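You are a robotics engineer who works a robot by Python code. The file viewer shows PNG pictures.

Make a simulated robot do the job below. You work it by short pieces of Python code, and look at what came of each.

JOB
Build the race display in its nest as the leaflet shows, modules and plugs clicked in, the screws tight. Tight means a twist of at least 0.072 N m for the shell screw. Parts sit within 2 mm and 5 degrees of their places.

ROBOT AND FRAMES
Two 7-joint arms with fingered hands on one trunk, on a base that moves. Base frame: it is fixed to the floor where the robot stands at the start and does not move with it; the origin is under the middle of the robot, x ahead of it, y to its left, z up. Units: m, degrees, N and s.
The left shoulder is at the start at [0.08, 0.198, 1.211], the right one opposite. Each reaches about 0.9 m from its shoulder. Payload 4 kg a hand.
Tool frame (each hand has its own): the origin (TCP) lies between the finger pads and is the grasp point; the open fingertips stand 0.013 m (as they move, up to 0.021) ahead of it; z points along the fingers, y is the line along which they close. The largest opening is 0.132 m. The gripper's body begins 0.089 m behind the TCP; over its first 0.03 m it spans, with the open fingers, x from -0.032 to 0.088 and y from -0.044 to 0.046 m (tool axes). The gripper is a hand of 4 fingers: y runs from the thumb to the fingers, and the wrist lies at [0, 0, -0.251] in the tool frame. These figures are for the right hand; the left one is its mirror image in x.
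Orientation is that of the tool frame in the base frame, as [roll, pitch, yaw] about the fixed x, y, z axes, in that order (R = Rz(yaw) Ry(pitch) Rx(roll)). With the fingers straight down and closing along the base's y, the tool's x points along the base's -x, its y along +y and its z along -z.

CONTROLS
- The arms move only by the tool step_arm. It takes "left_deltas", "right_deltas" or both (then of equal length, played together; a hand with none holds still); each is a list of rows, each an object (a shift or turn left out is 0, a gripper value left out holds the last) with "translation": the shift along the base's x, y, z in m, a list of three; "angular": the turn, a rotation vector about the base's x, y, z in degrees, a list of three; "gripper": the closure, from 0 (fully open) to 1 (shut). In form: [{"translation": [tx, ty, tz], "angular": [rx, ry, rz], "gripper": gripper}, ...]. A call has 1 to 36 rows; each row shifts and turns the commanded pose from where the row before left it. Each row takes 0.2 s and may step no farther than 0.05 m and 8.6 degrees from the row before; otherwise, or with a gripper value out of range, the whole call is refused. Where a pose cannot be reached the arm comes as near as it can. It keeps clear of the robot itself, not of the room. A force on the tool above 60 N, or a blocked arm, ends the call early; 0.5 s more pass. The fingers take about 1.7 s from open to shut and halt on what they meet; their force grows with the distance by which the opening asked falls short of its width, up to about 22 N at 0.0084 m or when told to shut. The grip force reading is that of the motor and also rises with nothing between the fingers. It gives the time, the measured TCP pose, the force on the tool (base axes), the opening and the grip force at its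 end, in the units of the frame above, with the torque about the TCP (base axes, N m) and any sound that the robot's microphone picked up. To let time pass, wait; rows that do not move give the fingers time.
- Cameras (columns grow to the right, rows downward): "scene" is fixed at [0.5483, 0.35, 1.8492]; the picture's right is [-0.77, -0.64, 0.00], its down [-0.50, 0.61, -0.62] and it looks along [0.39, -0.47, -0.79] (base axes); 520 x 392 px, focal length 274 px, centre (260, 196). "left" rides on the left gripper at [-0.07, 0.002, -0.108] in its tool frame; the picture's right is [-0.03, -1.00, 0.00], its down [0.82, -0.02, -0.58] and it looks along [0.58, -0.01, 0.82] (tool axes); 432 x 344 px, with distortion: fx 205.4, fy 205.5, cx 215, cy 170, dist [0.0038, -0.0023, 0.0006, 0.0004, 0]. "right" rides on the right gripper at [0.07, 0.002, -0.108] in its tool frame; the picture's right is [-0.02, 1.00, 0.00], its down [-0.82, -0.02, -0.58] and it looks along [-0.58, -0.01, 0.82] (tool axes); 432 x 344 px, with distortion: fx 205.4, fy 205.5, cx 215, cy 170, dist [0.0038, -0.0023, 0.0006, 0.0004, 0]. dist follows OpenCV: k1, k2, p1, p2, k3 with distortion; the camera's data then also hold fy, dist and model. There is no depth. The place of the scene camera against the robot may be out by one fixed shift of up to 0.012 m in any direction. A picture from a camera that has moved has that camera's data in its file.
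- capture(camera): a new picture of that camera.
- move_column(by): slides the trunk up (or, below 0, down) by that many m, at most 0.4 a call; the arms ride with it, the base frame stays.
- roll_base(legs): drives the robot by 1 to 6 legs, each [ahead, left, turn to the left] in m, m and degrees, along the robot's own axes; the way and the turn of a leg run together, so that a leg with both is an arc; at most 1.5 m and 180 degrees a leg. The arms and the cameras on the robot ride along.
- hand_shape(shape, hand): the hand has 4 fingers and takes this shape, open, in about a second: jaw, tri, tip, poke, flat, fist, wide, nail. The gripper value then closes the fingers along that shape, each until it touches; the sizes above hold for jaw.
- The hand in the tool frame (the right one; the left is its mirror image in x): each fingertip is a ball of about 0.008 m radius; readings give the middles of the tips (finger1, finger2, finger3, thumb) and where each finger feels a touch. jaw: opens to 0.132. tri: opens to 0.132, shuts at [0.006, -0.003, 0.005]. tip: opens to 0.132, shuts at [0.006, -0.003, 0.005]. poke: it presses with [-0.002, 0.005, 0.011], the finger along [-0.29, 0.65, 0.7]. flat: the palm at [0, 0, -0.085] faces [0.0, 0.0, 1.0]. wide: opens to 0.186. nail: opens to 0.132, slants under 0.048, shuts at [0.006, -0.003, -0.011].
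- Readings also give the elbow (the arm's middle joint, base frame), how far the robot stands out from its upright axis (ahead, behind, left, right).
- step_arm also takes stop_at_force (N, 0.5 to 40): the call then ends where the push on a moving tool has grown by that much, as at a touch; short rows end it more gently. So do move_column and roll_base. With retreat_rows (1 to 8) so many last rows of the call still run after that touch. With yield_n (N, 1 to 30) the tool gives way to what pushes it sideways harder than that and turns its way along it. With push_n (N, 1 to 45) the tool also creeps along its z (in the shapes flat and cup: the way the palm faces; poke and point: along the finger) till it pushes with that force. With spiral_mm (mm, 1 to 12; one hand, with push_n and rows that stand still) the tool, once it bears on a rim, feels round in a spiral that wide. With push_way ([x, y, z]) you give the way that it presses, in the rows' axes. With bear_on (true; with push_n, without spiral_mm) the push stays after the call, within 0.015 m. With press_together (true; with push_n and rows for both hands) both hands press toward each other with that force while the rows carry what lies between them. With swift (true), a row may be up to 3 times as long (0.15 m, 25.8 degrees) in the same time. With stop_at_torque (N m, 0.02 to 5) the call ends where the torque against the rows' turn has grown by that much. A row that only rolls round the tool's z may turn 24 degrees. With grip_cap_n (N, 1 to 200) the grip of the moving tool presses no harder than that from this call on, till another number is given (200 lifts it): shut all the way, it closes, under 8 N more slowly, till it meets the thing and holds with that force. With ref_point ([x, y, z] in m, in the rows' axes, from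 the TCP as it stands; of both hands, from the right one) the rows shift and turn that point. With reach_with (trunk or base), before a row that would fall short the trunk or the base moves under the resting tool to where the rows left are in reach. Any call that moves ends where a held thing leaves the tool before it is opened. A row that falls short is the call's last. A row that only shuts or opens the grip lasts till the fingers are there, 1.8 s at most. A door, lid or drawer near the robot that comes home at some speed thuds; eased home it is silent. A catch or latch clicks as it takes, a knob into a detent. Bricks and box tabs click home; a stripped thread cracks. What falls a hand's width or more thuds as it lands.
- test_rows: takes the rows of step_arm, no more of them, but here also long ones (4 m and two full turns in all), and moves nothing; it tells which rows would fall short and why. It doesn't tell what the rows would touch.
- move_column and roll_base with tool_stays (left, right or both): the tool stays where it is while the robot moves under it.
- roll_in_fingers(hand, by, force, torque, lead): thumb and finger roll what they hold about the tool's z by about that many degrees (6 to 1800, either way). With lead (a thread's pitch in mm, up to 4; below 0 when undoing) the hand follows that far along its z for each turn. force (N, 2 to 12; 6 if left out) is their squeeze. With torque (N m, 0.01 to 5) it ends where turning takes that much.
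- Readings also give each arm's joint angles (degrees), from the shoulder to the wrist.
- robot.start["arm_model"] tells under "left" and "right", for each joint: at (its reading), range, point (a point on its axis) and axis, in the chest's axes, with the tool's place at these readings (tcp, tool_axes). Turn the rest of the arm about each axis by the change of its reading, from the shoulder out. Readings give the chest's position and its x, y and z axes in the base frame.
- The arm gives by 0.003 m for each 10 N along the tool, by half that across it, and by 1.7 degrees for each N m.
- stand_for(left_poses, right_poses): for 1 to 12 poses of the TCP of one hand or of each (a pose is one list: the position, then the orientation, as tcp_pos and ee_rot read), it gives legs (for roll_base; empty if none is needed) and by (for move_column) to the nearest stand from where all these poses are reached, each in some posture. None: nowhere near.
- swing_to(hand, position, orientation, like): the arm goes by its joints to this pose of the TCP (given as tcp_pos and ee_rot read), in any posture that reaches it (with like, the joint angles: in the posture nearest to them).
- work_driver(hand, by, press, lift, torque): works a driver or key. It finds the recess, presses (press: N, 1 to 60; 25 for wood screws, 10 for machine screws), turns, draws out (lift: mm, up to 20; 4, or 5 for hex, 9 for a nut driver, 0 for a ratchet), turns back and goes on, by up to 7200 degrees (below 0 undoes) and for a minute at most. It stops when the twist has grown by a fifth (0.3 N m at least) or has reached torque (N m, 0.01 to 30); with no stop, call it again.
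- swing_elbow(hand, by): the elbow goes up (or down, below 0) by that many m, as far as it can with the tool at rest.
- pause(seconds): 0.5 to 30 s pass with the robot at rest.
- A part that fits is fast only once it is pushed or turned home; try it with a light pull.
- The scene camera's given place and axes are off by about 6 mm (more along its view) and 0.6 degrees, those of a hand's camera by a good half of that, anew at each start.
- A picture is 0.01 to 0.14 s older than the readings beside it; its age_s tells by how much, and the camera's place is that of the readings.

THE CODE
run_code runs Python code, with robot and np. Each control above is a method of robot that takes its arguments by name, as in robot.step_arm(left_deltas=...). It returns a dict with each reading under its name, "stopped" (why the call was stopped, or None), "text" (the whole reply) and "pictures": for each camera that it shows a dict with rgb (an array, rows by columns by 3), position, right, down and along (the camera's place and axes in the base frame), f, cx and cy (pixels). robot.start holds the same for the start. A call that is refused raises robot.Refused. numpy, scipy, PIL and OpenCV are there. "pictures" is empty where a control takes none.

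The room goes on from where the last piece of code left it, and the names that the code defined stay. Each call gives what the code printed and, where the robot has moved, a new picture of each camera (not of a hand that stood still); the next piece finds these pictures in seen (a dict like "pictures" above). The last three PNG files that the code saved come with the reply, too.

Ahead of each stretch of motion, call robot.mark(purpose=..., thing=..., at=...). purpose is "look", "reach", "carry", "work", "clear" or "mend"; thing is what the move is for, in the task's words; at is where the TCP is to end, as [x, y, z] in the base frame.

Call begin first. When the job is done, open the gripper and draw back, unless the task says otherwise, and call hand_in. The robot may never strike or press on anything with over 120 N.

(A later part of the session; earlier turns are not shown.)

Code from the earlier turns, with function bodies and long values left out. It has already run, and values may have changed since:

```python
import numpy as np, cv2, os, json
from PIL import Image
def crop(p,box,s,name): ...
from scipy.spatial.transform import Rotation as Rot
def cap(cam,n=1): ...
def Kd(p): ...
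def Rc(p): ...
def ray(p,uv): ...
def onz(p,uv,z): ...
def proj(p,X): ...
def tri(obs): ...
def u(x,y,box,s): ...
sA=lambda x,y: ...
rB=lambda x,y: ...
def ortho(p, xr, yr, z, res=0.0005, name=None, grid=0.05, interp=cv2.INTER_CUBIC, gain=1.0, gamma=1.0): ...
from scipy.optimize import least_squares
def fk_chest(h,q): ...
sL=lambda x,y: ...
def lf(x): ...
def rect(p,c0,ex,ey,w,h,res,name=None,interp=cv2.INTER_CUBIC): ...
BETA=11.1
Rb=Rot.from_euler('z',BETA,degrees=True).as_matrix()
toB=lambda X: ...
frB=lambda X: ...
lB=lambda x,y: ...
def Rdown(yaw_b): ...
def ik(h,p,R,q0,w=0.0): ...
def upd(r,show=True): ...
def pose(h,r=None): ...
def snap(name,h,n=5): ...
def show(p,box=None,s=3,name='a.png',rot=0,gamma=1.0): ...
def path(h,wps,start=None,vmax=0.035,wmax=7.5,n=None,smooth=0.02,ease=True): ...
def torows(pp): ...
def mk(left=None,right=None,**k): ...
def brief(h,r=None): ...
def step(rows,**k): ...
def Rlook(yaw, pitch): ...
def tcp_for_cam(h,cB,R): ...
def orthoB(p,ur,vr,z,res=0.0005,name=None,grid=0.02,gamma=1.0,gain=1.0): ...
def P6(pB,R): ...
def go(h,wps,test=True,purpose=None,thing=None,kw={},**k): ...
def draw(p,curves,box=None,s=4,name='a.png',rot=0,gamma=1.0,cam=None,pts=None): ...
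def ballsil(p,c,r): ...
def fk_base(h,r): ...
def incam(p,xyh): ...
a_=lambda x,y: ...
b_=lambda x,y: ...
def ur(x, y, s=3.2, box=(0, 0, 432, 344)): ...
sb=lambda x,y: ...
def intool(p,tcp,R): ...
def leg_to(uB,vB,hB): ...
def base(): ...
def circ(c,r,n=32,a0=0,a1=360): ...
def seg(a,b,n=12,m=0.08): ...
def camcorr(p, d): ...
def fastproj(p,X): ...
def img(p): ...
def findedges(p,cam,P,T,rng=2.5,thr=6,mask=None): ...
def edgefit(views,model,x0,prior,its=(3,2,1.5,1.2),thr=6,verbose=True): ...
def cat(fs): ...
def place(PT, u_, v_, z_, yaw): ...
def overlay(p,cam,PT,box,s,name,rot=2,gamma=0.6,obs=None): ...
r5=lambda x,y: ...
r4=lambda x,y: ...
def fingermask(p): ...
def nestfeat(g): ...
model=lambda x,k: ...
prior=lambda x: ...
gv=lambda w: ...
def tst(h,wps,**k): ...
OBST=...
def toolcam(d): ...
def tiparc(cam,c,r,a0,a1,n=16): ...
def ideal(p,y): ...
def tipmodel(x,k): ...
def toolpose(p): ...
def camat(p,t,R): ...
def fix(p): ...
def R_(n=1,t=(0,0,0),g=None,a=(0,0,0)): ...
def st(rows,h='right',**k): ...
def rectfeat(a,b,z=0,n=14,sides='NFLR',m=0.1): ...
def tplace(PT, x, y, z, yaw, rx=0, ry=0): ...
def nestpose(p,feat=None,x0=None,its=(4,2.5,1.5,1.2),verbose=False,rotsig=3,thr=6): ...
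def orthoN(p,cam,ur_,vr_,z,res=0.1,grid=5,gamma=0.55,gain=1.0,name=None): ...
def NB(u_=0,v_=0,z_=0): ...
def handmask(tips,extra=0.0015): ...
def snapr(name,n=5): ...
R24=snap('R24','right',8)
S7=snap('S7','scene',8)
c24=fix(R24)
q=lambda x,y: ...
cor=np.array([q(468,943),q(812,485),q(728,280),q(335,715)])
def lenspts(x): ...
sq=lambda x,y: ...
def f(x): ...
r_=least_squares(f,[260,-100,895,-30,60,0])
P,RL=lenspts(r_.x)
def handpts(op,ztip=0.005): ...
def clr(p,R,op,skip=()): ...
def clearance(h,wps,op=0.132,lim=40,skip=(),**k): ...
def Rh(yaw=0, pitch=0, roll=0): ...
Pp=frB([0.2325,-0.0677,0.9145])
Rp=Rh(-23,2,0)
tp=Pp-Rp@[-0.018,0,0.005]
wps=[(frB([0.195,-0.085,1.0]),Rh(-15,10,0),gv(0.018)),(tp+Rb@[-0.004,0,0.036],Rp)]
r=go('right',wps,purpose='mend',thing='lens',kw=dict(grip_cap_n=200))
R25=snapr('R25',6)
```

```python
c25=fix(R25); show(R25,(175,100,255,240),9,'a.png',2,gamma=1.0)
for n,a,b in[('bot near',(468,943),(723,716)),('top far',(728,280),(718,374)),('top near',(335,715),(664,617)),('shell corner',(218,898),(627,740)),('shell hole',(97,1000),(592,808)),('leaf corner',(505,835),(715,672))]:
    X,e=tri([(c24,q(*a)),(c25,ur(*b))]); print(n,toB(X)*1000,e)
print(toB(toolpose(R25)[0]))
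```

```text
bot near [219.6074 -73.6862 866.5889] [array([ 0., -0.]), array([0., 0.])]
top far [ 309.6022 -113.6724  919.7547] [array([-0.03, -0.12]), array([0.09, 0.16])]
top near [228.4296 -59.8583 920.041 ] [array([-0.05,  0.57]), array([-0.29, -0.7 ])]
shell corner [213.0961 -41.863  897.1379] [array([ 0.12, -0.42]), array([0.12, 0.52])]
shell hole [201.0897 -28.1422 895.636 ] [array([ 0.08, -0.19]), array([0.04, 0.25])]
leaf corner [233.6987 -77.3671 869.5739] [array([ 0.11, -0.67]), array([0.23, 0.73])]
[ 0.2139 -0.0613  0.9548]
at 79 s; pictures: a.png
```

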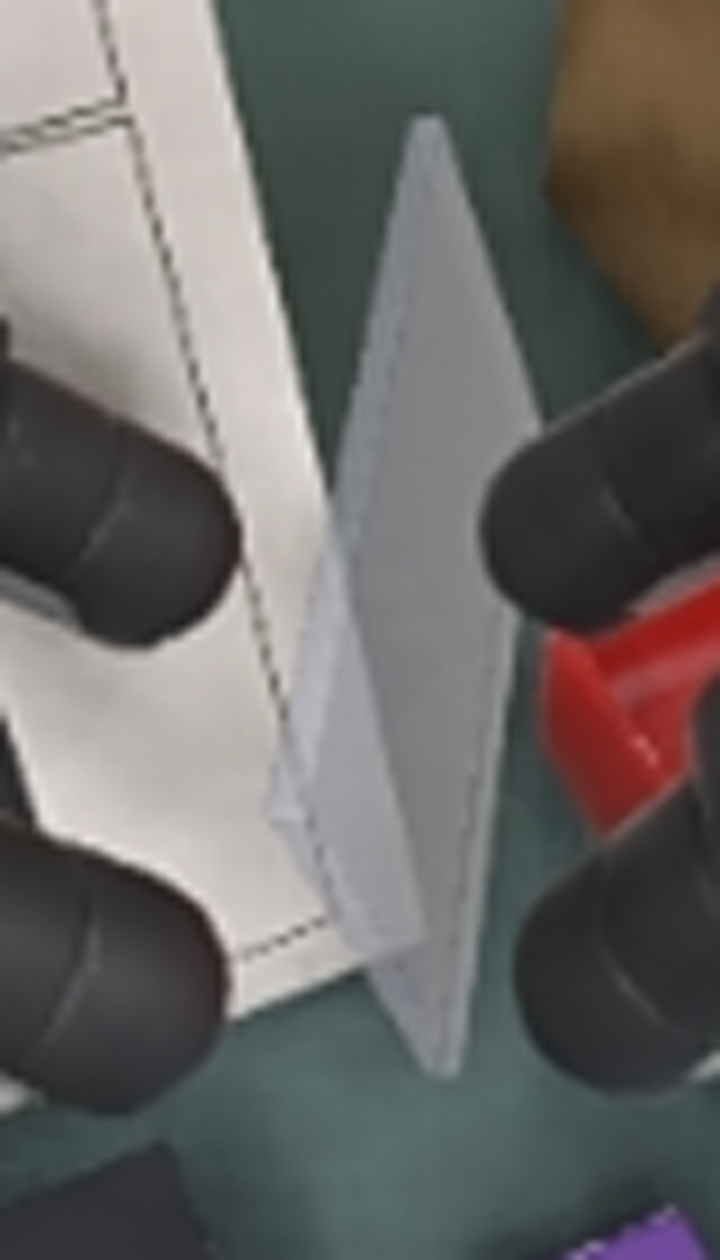

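```python
OBST['backshell']=([0.112,-0.043,0.86],[0.215,0.135,0.898])
Pp=frB([0.2334,-0.0676,0.9128]); tp=Pp-Rp@[-0.018,0,0.005]
print({k:round(v*1000) for k,v in clr(tp,Rp,0.017).items() if v<0.03})
r=go('right',[(tp,Rp)],purpose='mend',thing='lens',vmax=0.008,kw=dict(stop_at_force=3))
R26=snapr('R26',2)
if not r['stopped']:
    r=st(R_(1,g=1.0)+R_(2),grip_cap_n=14)
R27=snapr('R27',2)
Image.fromarray(np.concatenate([draw(p,[],(130,90,300,260),4.3,None,2,0.8) for p in(R26,R27)],1)).save('a.png')
```

```text
{'backshell': 5, 'tray': 15, 'leaflet': 4}
right B [ 0.2149 -0.0609  0.915 ] yaw,tx,ty [-23.   -1.1  -1.6] F [-0.8, 0.0, 0.4] T [0.0, -0.02, -0.02] open 0.0172 grip 0.1 q [36.8, 1.1, 69.1, 31.0, 42.1, -124.7, 4.5]
  > right joints allow a turn about the tool's z of: [170.0, -190.0]
right B [ 0.2146 -0.0613  0.9151] yaw,tx,ty [-23.1  -1.1  -1.6] F [-1.0, -0.8, -0.2] T [-0.02, -0.02, -0.02] open 0.0 grip 14.0 q [36.7, 1.1, 69.2, 31.0, 42.1, -124.7, 4.6]
  > left_mean force: [0.0, -0.18, 0.04]
  > right_mean force: [0.18, -0.44, 0.37]
  > right_touch: [-, [-0.0177, 0.002, 0.0036], [-0.0188, -0.003, 0.0066], -]
  > right joints allow a turn about the tool's z of: [170.0, -190.0]
  tips [[0.0181, 0.0071, 0.0041], [-0.0183, 0.0074, 0.0047], [-0.0182, -0.0075, 0.0035], [0.0185, -0.0041, 0.0036]]
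at 83 s; pictures: scene, right, a.png
```

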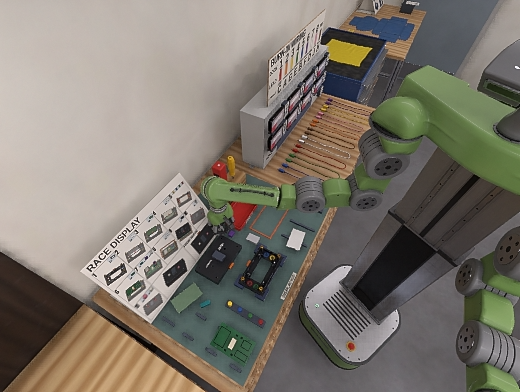

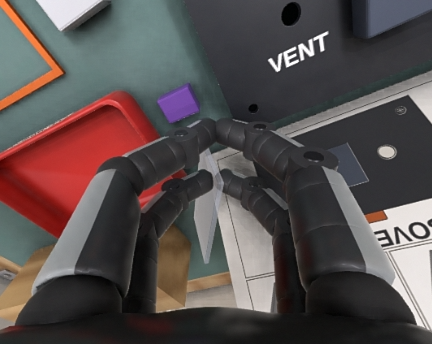

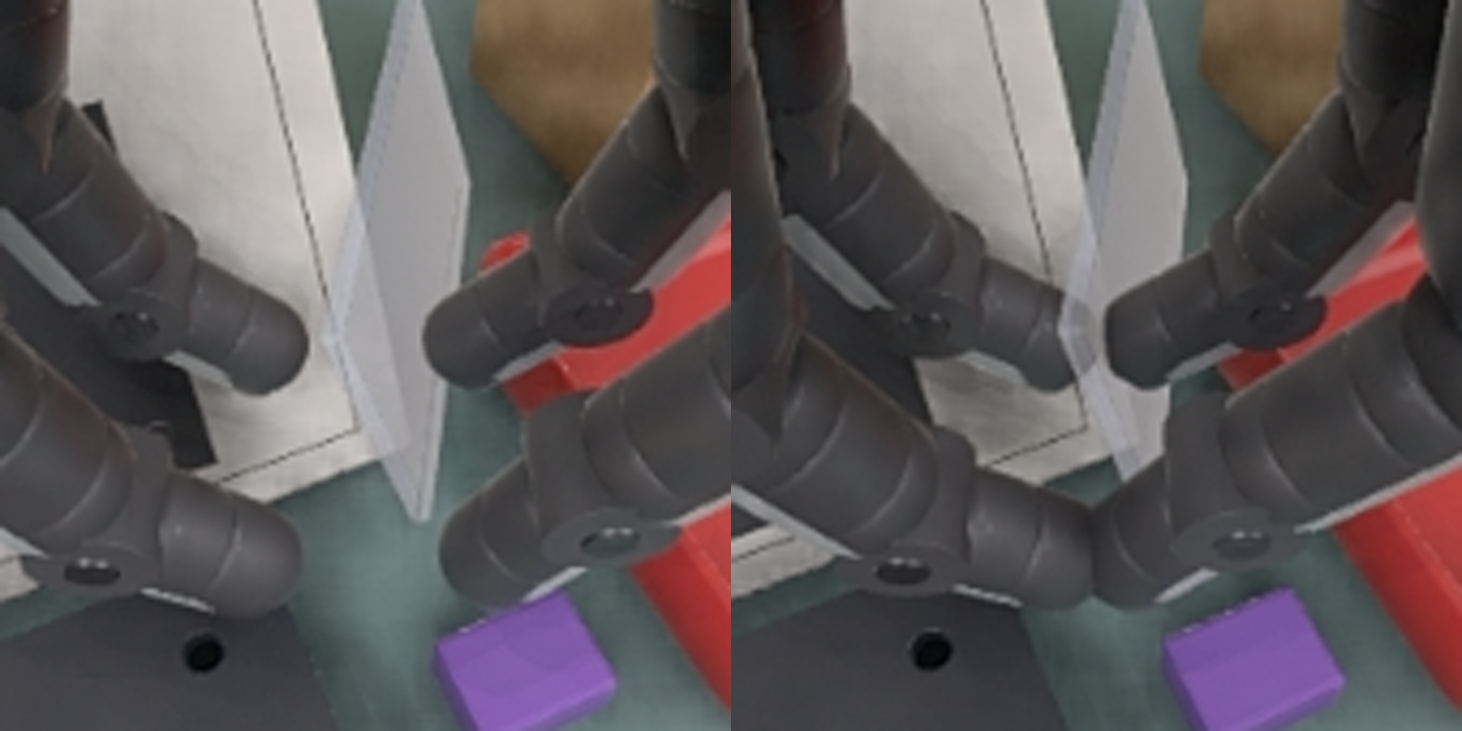

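```python
p0,_=pose('right')
r=go('right',[(p0+Rb@[-0.003,-0.002,0.02],None),(p0+Rb@[-0.015,-0.008,0.05],None)],purpose='mend',thing='lens',vmax=0.01,kw=dict(grip_cap_n=22)); print(r['right_fingertips'])
R28=snapr('R28',3); S8=snap('S8','scene',3)
show(R28,(110,80,320,310),5,'a.png',2,0.8); show(S8,(185,175,275,260),11,'b.png')
```

```text
right B [ 0.2025 -0.0681  0.9649] yaw,tx,ty [-23.   -1.   -1.6] F [0.0, -0.7, 0.4] T [-0.03, 0.0, -0.02] open 0.0 grip 22.2 q [36.8, -3.2, 79.0, 31.8, 49.1, -135.5, 11.4]
  > right_touch: [-, [-0.018, 0.0018, 0.0031], [-0.0184, -0.0031, 0.0048], -]
  > right joints allow a turn about the tool's z of: [170.0, -200.0]
[[0.0181, 0.0071, 0.0041], [-0.018, 0.0067, 0.0044], [-0.018, -0.007, 0.0039], [0.0176, -0.0031, 0.0034]]
at 85 s; pictures: scene, right, a.png, b.png
```

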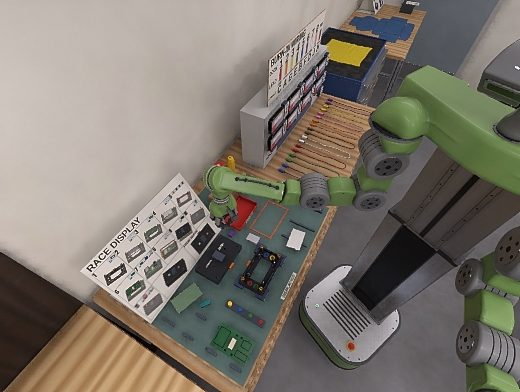

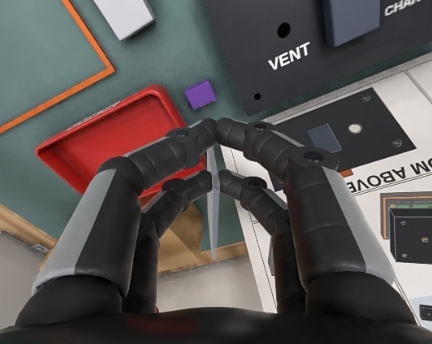

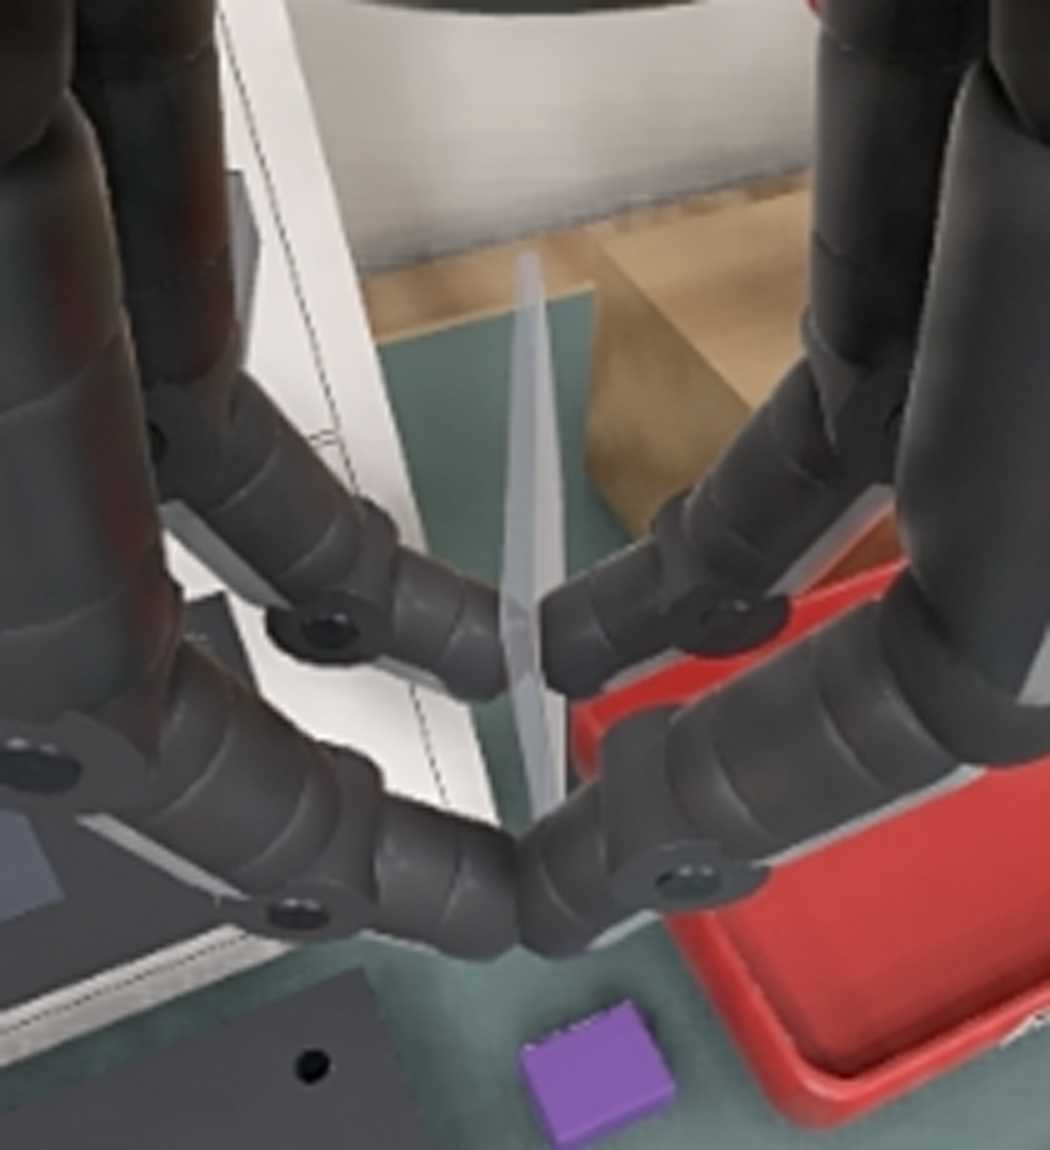

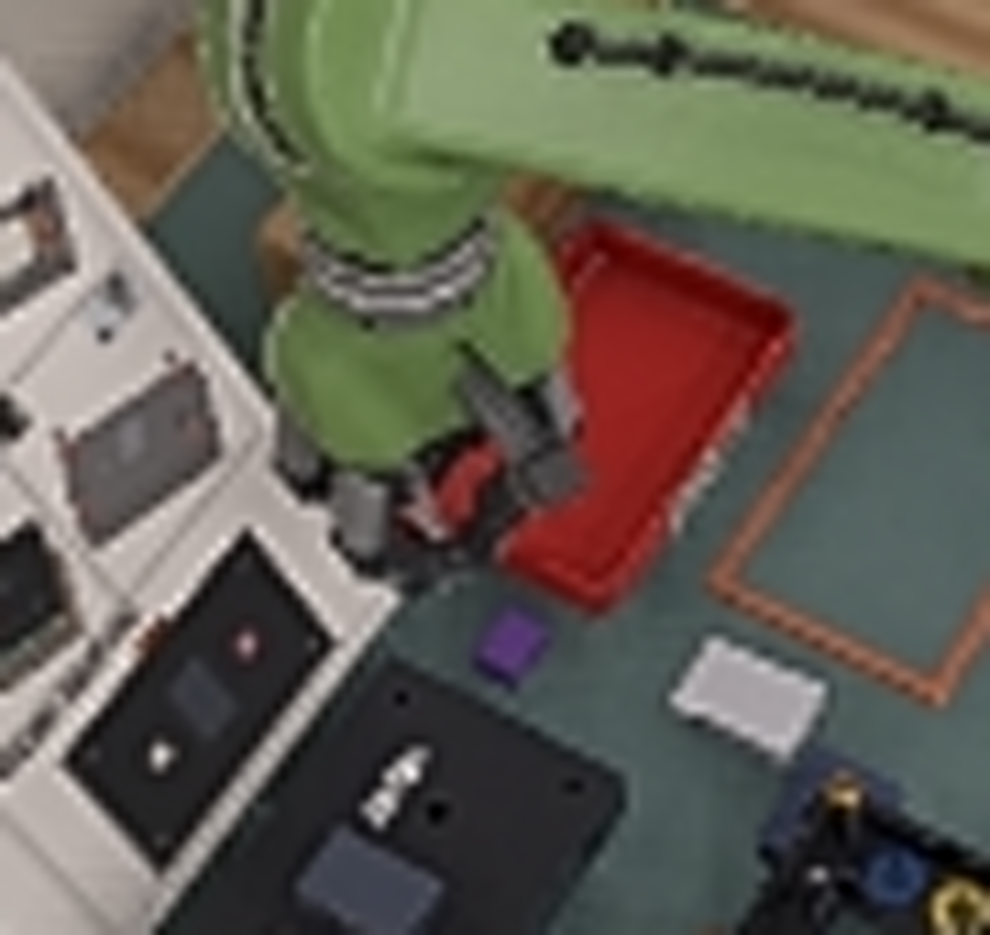

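```python
Rf=Rh(0,1.7,-46)
pin=frB([0.163,-0.345,0.9035]); tf=pin-Rf@[-0.018,0,0.004]
wps=[(frB([0.15,-0.085,0.968]),Rh(-14,2,-4)),(frB([0.143,-0.25,0.96]),Rh(0,2,-28)),(tf+[0,0,0.02],Rf),(tf,Rf)]
print(clearance('right',wps,0.002,vmax=0.025,smooth=0.03))
r=go('right',wps,purpose='mend',thing='lens',vmax=0.025,smooth=0.03); print(r['right_fingertips'])
R29=snapr('R29',3); S9=snap('S9','scene',3)
show(R29,None,3,'a.png',2,0.8); show(S9,(205,140,315,240),10,'b.png')
```

```text
{'tray': 15, 'mat': 13}
right B [ 0.1427 -0.3425  0.9069] yaw,tx,ty [  1.7 -45.6  -2.5] F [-0.1, 0.2, 0.3] T [0.01, 0.01, -0.01] open 0.0 grip 21.8 q [46.0, -27.3, 69.9, 54.0, 4.9, -135.0, -30.8]
  > right_touch: [-, [-0.0181, 0.0019, 0.0037], [-0.019, -0.0017, 0.0032], -]
  > right joints allow a turn about the tool's z of: [200.0, -140.0]
[[0.0181, 0.0071, 0.0041], [-0.018, 0.0067, 0.0044], [-0.018, -0.007, 0.0039], [0.0176, -0.0031, 0.0034]]
at 89 s; pictures: scene, right, a.png, b.png
```

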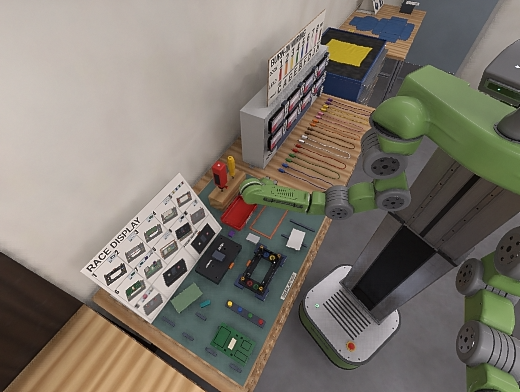

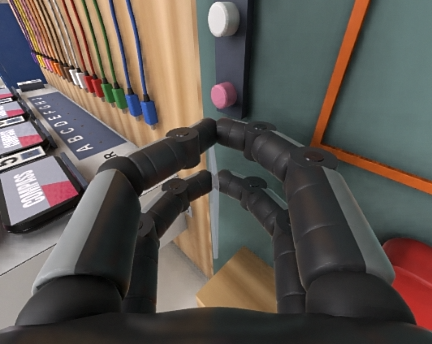

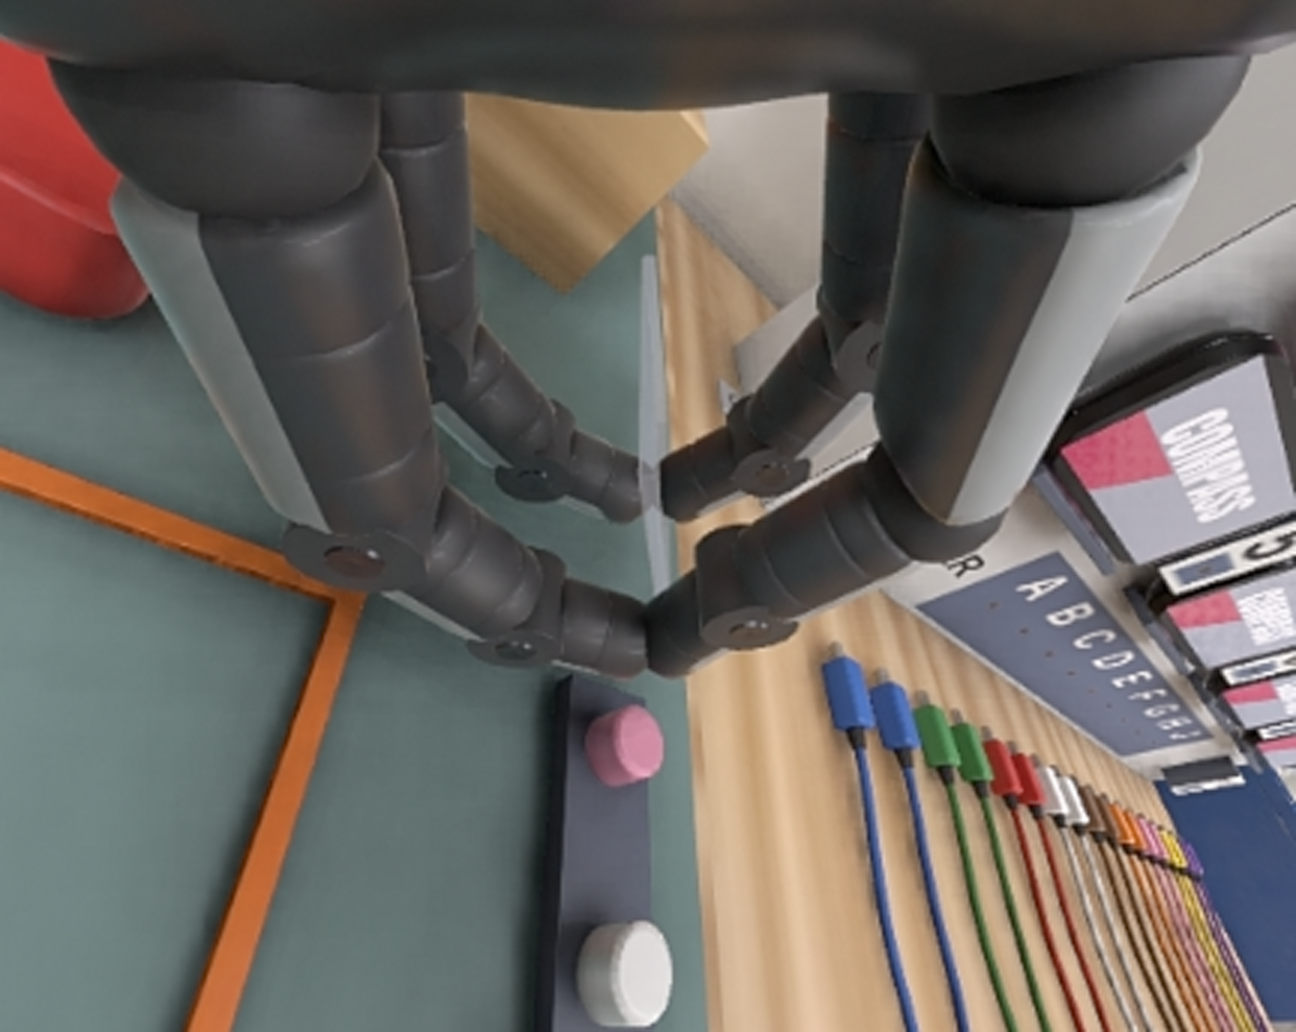

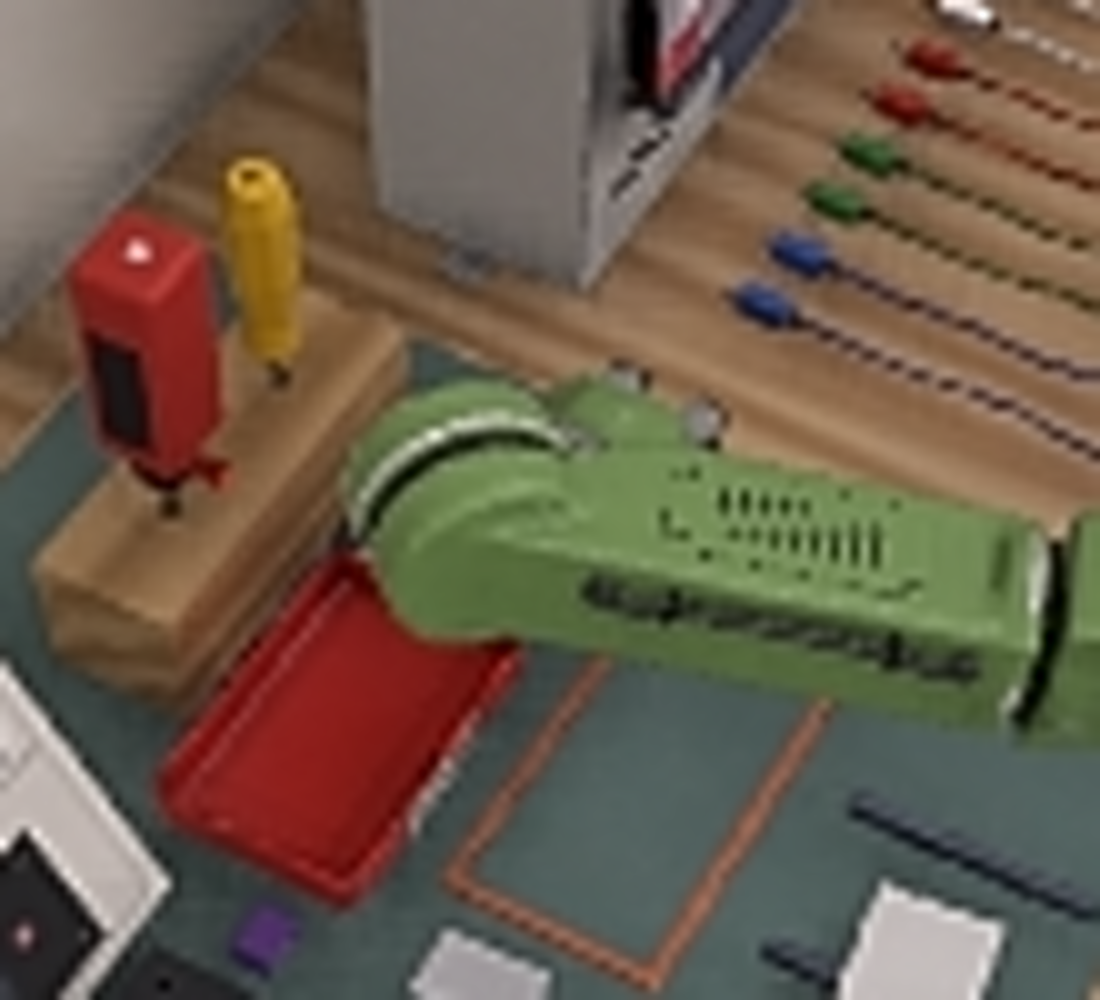

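```python
r=st(R_(2,(0,0.0005,-0.0035),a=(-1,0,0)),stop_at_force=2)
robot.mark(purpose='clear',thing='lens',at=[float(x) for x in frB([0.145,-0.32,0.91])])
r=st(R_(2,g=gv(0.010))+R_(3,(0,0.006,0.002)),grip_cap_n=200)
r=go('right',[(frB([0.16,-0.32,0.93]),Rh(0,1,-30)),(frB([0.2,-0.355,0.925]),Rh(0,0,0),gv(0.07))],purpose='mend',thing='lens',vmax=0.02)
R30=snapr('R30',5); show(R30,None,3,'a.png',2,0.8)
```

```text
right B [ 0.1427 -0.3413  0.9002] yaw,tx,ty [  1.8 -47.8  -2.4] F [0.5, -0.6, -1.3] T [0.04, 0.03, -0.02] open 0.0 grip 21.8 q [45.0, -25.8, 68.1, 52.1, 3.0, -134.7, -29.5]
  > right_touch: [-, [-0.018, 0.002, 0.0037], [-0.0189, -0.0027, 0.0041], -]
  > right joints allow a turn about the tool's z of: [200.0, -140.0]
  tips [[0.0181, 0.0071, 0.0041], [-0.018, 0.0067, 0.0044], [-0.018, -0.007, 0.0039], [0.0176, -0.0031, 0.0034]]
right B [ 0.1434 -0.3238  0.905 ] yaw,tx,ty [  1.8 -47.8  -2.4] F [-0.8, -1.3, 0.2] T [0.02, -0.01, -0.02] open 0.0104 grip 0.1 q [42.4, -24.5, 69.1, 49.9, 5.8, -138.2, -25.3]
  > right joints allow a turn about the tool's z of: [190.0, -140.0]
  tips [[0.0179, 0.0126, 0.0052], [-0.0176, 0.0136, 0.0045], [-0.0184, -0.0128, 0.0045], [0.0182, -0.0131, 0.0049]]
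right B [ 0.1996 -0.3557  0.926 ] yaw,tx,ty [ 0.3  0.2 -0.1] F [0.5, 0.3, -0.2] T [0.03, -0.02, 0.01] open 0.0695 grip 0.1 q [74.9, -16.0, 78.2, 44.4, 50.9, -135.3, -49.6]
  > right joints allow a turn about the tool's z of: [230.0, -140.0]
at 94 s; pictures: scene, right, a.png
```

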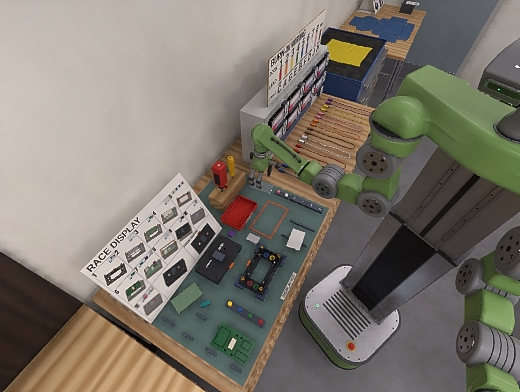

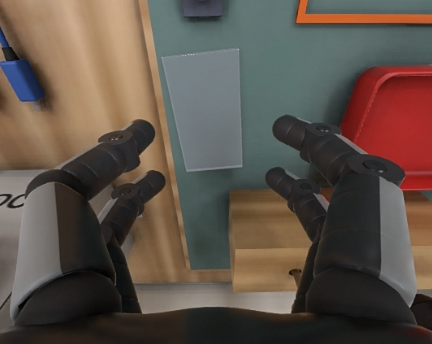

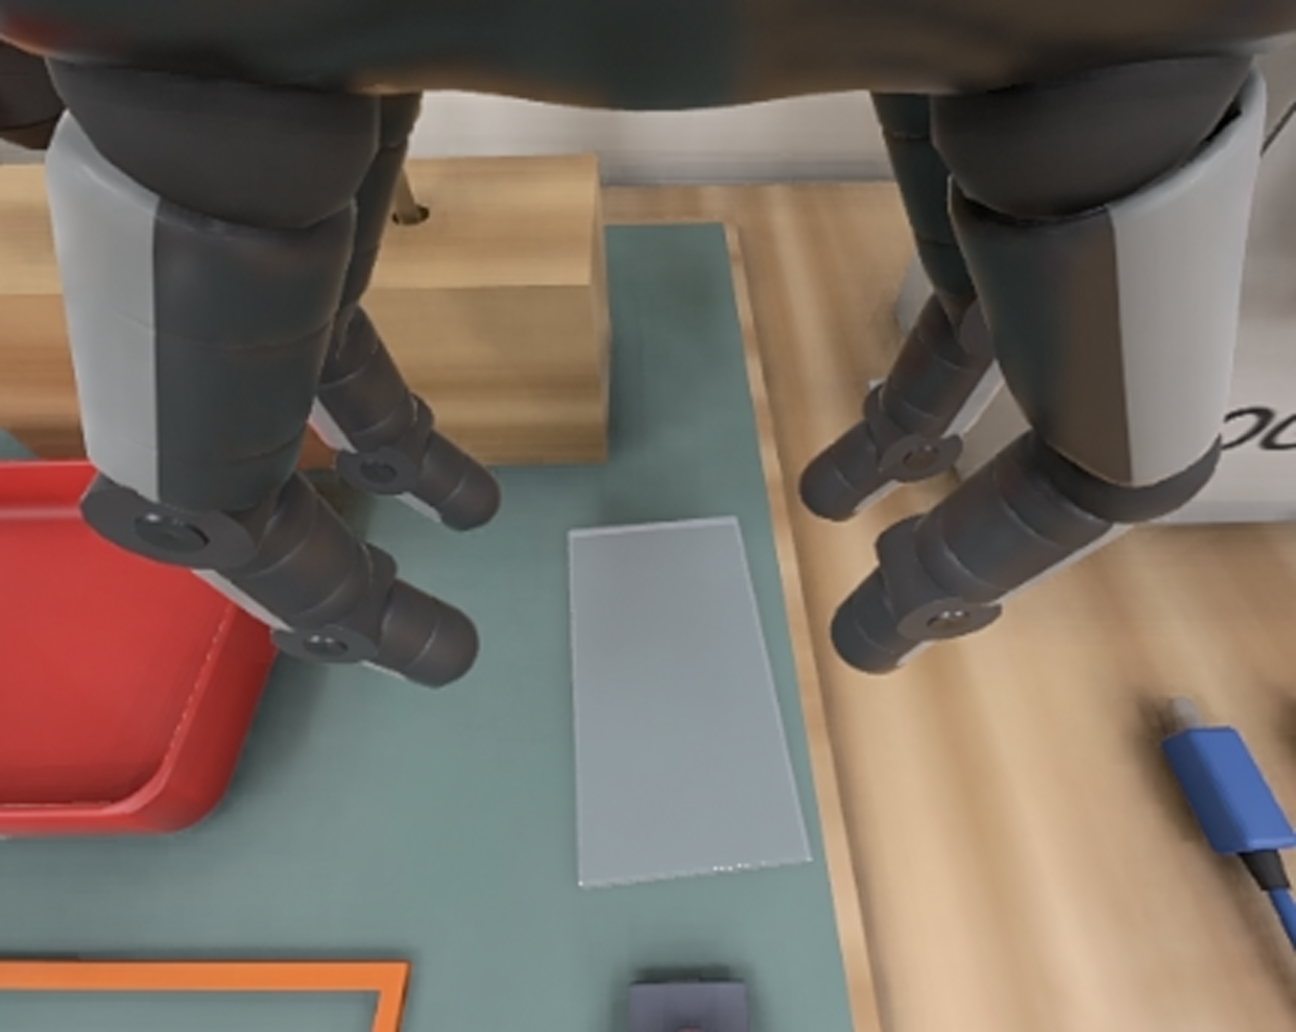

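```python
def fitrect(p,a,b,z,x0,sides='NFLR',cam=None,its=(5,3,2,1.5),free_z=False,thr=4,n=16):
    cam=cam or fix(p); F=rectfeat(a,b,0,n,sides)
    model=lambda x,k:place(F,x[0],x[1],x[3],x[2])
    x,sd,obs=edgefit([(p,lambda x:cam)],model,np.r_[x0,z],lambda x:np.r_[(x[3]-z)/(3 if free_z else 0.01),(x[:3]-x0)/30],its=its,thr=thr)
    return x,cam,model(x,0),obs[0]
c30=fix(R30); Q=toB(onz(c30,[ur(x,y,3) for x,y in[(569,532),(737,518),(810,859),(581,887)]],0.872))*1000; print(Q)
x,cam,PT,o=fitrect(R30,48,27,872,np.r_[Q[:,:2].mean(0),3],free_z=True); print(x); LENS=x.copy()
orthoB(c30,(0.14,0.27),(-0.42,-0.32),0.870,0.00013,'a.png',grid=0.01)
robot.mark(purpose='reach',thing='lens',at=[float(v) for v in frB([x[0]/1000,x[1]/1000,0.875])])
r=upd(robot.hand_shape(shape='nail',hand='right'))
r=go('right',[(frB([x[0]/1000,x[1]/1000,0.893]),Rdown(x[2]),gv(0.052))],n=6); print(r['right_fingertips'])
R31=snapr('R31',3); show(R31,(80,70,350,240),5,'b.png',2,0.7)
```

```text
[[ 240.3966 -329.8132  872.    ]
 [ 244.2942 -383.1782  872.    ]
 [ 148.2156 -389.8663  872.    ]
 [ 143.9051 -337.6023  872.    ]]
view 0 n 59 / 64 med px 0.17
[ 193.4952 -359.3808    4.0952  874.3998]
right B [ 0.193  -0.3594  0.8924] yaw,tx,ty [3.6 0.1 0.1] F [-0.6, -0.9, -0.4] T [-0.02, -0.03, 0.01] open 0.0561 grip 2.3 q [75.4, -16.5, 72.7, 47.2, 47.3, -130.2, -57.0]
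  > right joints allow a turn about the tool's z of: [240.0, -140.0]
[[0.0184, 0.0346, -0.0083], [-0.019, 0.0339, -0.0085], [-0.0174, -0.0343, -0.0085], [0.0175, -0.0365, -0.0036]]
at 97 s; pictures: scene, right, a.png, b.png
```

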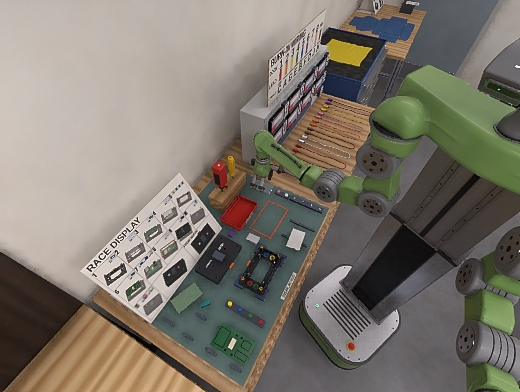

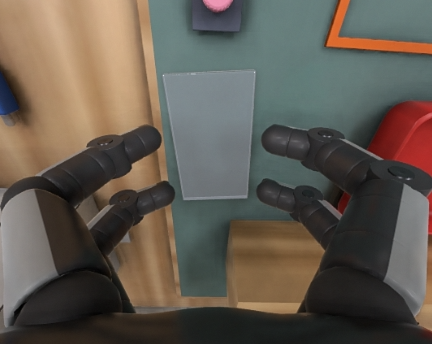

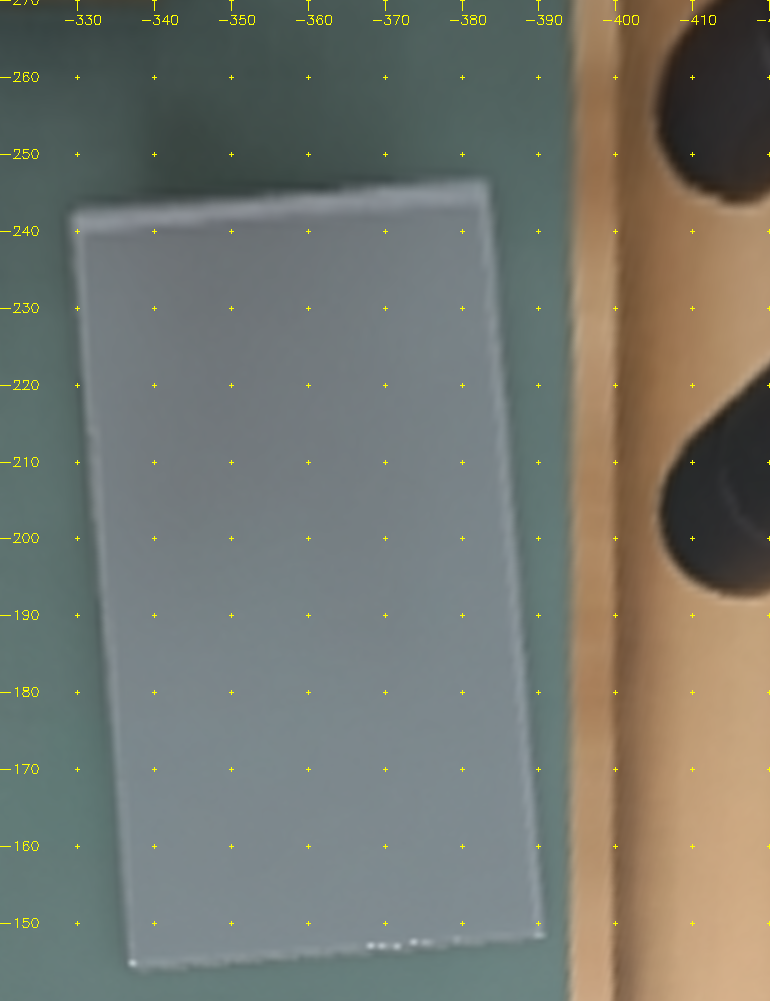

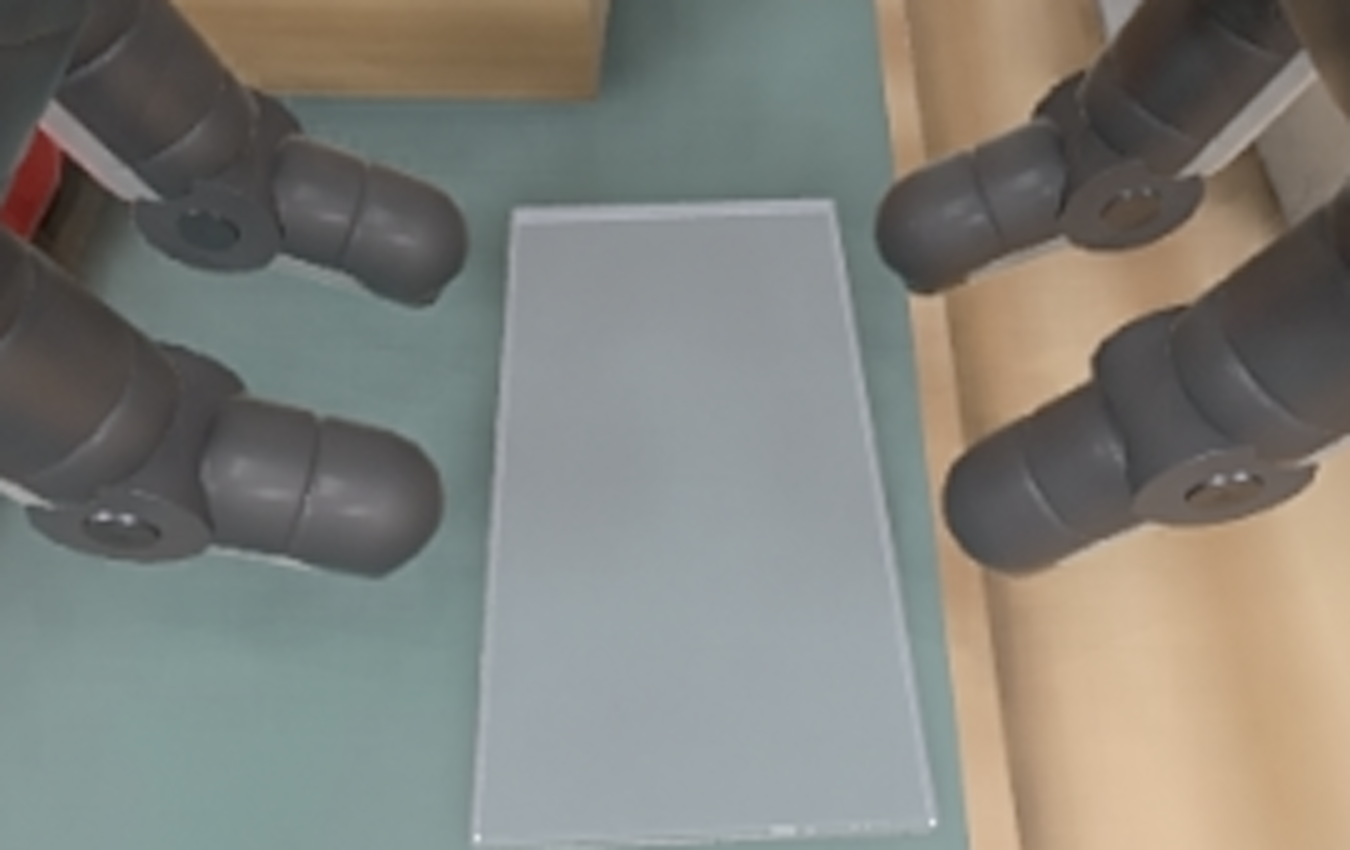

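```python
r=st(R_(2,(0,0,-0.009),a=(0,0,0.25))+R_(1,(0,0,-0.002))+R_(5),push_n=5)
r=st(R_(1,g=1.0)+R_(5),push_n=5,grip_cap_n=10)
R32=snapr('R32',2); show(R32,(80,70,350,240),5,'b.png',2,0.7)
```

```text
right B [ 0.1943 -0.3591  0.8702] yaw,tx,ty [4.4 0.2 0. ] F [-2.0, 0.6, 6.0] T [0.05, 0.01, 0.01] open 0.0516 grip 0.0 q [75.4, -15.6, 68.5, 47.8, 44.5, -125.7, -60.5]
  > left_mean force: [-0.12, 0.01, -0.12]
  > right_mean force: [-1.72, -0.29, 5.85]
  > right_touch: [[0.0178, 0.0314, 0.0005], [-0.02, 0.0314, 0.0012], [-0.019, -0.0295, 0.0003], [0.0166, -0.0299, -0.0003]]
  > right joints allow a turn about the tool's z of: [240.0, -120.0]
  tips [[0.0184, 0.0346, -0.0083], [-0.019, 0.0339, -0.0085], [-0.0174, -0.0343, -0.0085], [0.0182, -0.0339, -0.0072]]
right B [ 0.1948 -0.3589  0.8675] yaw,tx,ty [4.3 0.2 0.1] F [-0.3, -0.8, 5.2] T [0.01, 0.01, -0.02] open 0.0469 grip 5.1 q [75.3, -15.4, 68.3, 47.7, 44.3, -125.5, -60.4]
  > left_mean force: [0.15, 0.11, -0.19]
  > right_mean force: [-0.72, -0.48, 3.93]
  > right_touch: [[0.0195, 0.0277, -0.004], [-0.0167, 0.0261, -0.0028], [-0.019, -0.0262, -0.0027], [0.0181, -0.0273, -0.0042]]
  > right joints allow a turn about the tool's z of: [240.0, -120.0]
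  tips [[0.018, 0.0314, -0.0096], [-0.0178, 0.0315, -0.0098], [-0.018, -0.0311, -0.0107], [0.0181, -0.0321, -0.0096]]
at 100 s; pictures: scene, right, b.png
```

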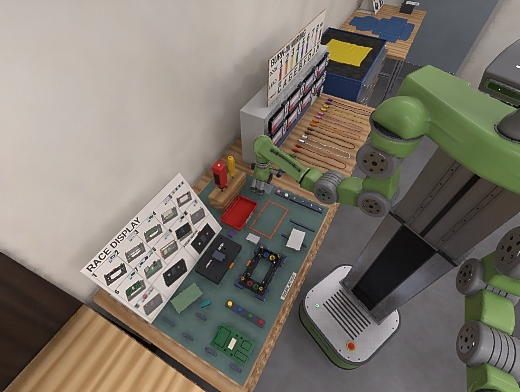

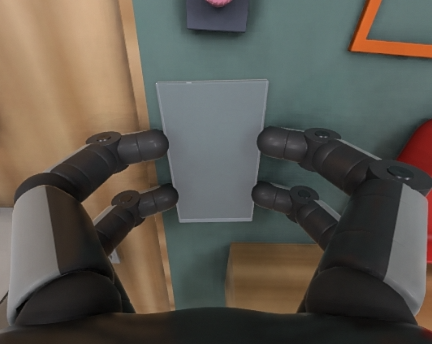

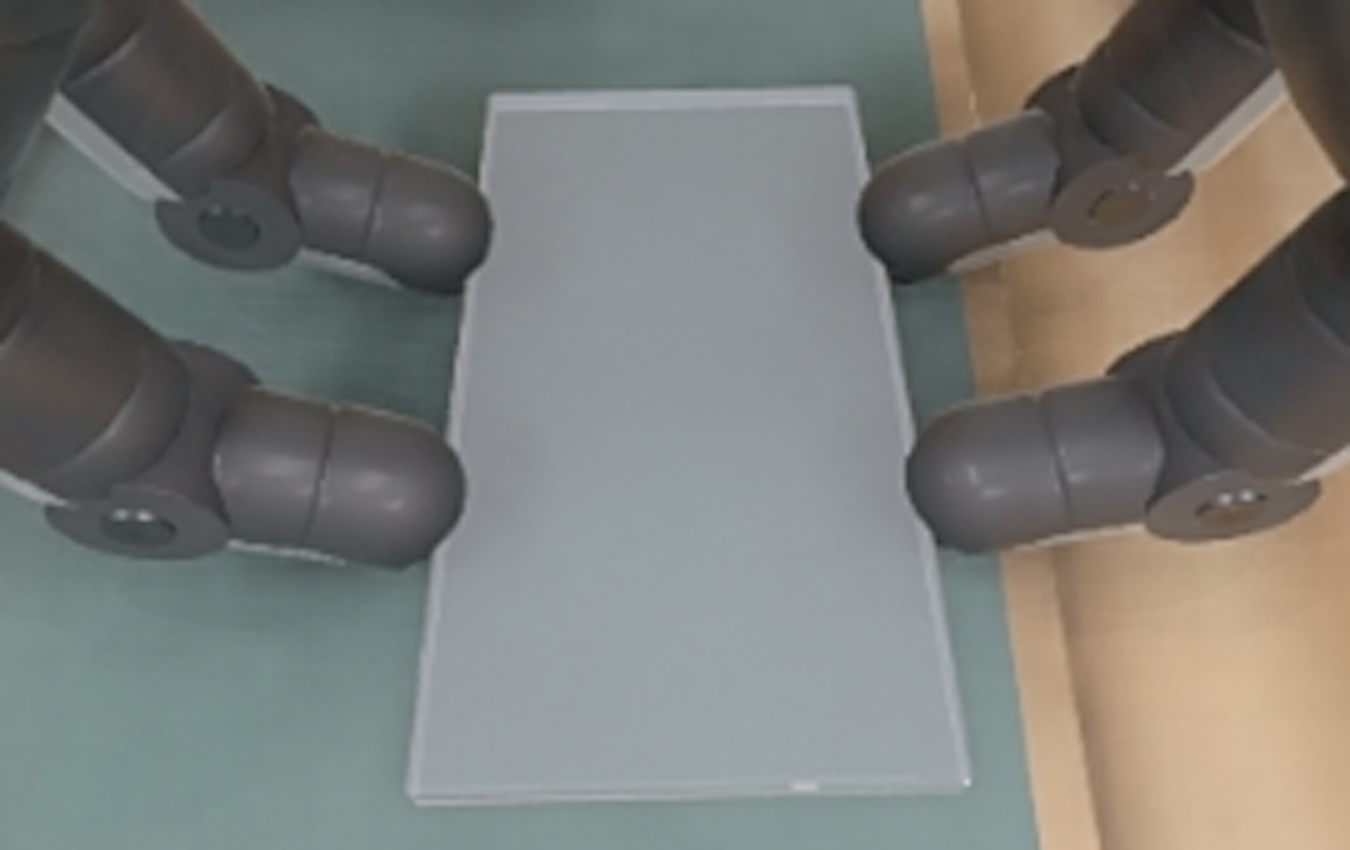

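```python
robot.mark(purpose='carry',thing='lens',at=[float(v) for v in NB(0,0,6)])
r=st(R_(1,(0,0,0.004))+R_(2,(0,0,0.006))+R_(2))
R33=snapr('R33',2); show(R33,(80,70,350,240),5,'b.png',2,0.7)
```

```text
right B [ 0.1931 -0.3598  0.8817] yaw,tx,ty [4.2 0.1 0.3] F [0.7, -0.2, -0.6] T [0.01, 0.0, -0.03] open 0.0477 grip 10.2 q [75.4, -16.1, 70.7, 47.4, 45.8, -128.0, -59.0]
  > left_mean force: [-0.11, -0.43, 0.05]
  > right_mean force: [-0.02, 0.41, 0.04]
  > right_touch: [[0.0198, 0.0269, -0.002], [-0.0168, 0.0269, -0.0023], [-0.02, -0.0273, -0.0038], [0.0164, -0.0264, -0.0018]]
  > right joints allow a turn about the tool's z of: [240.0, -130.0]
  tips [[0.018, 0.0314, -0.0096], [-0.0178, 0.0315, -0.0098], [-0.018, -0.0311, -0.0107], [0.0186, -0.0308, -0.0093]]
at 101 s; pictures: scene, right, b.png
```

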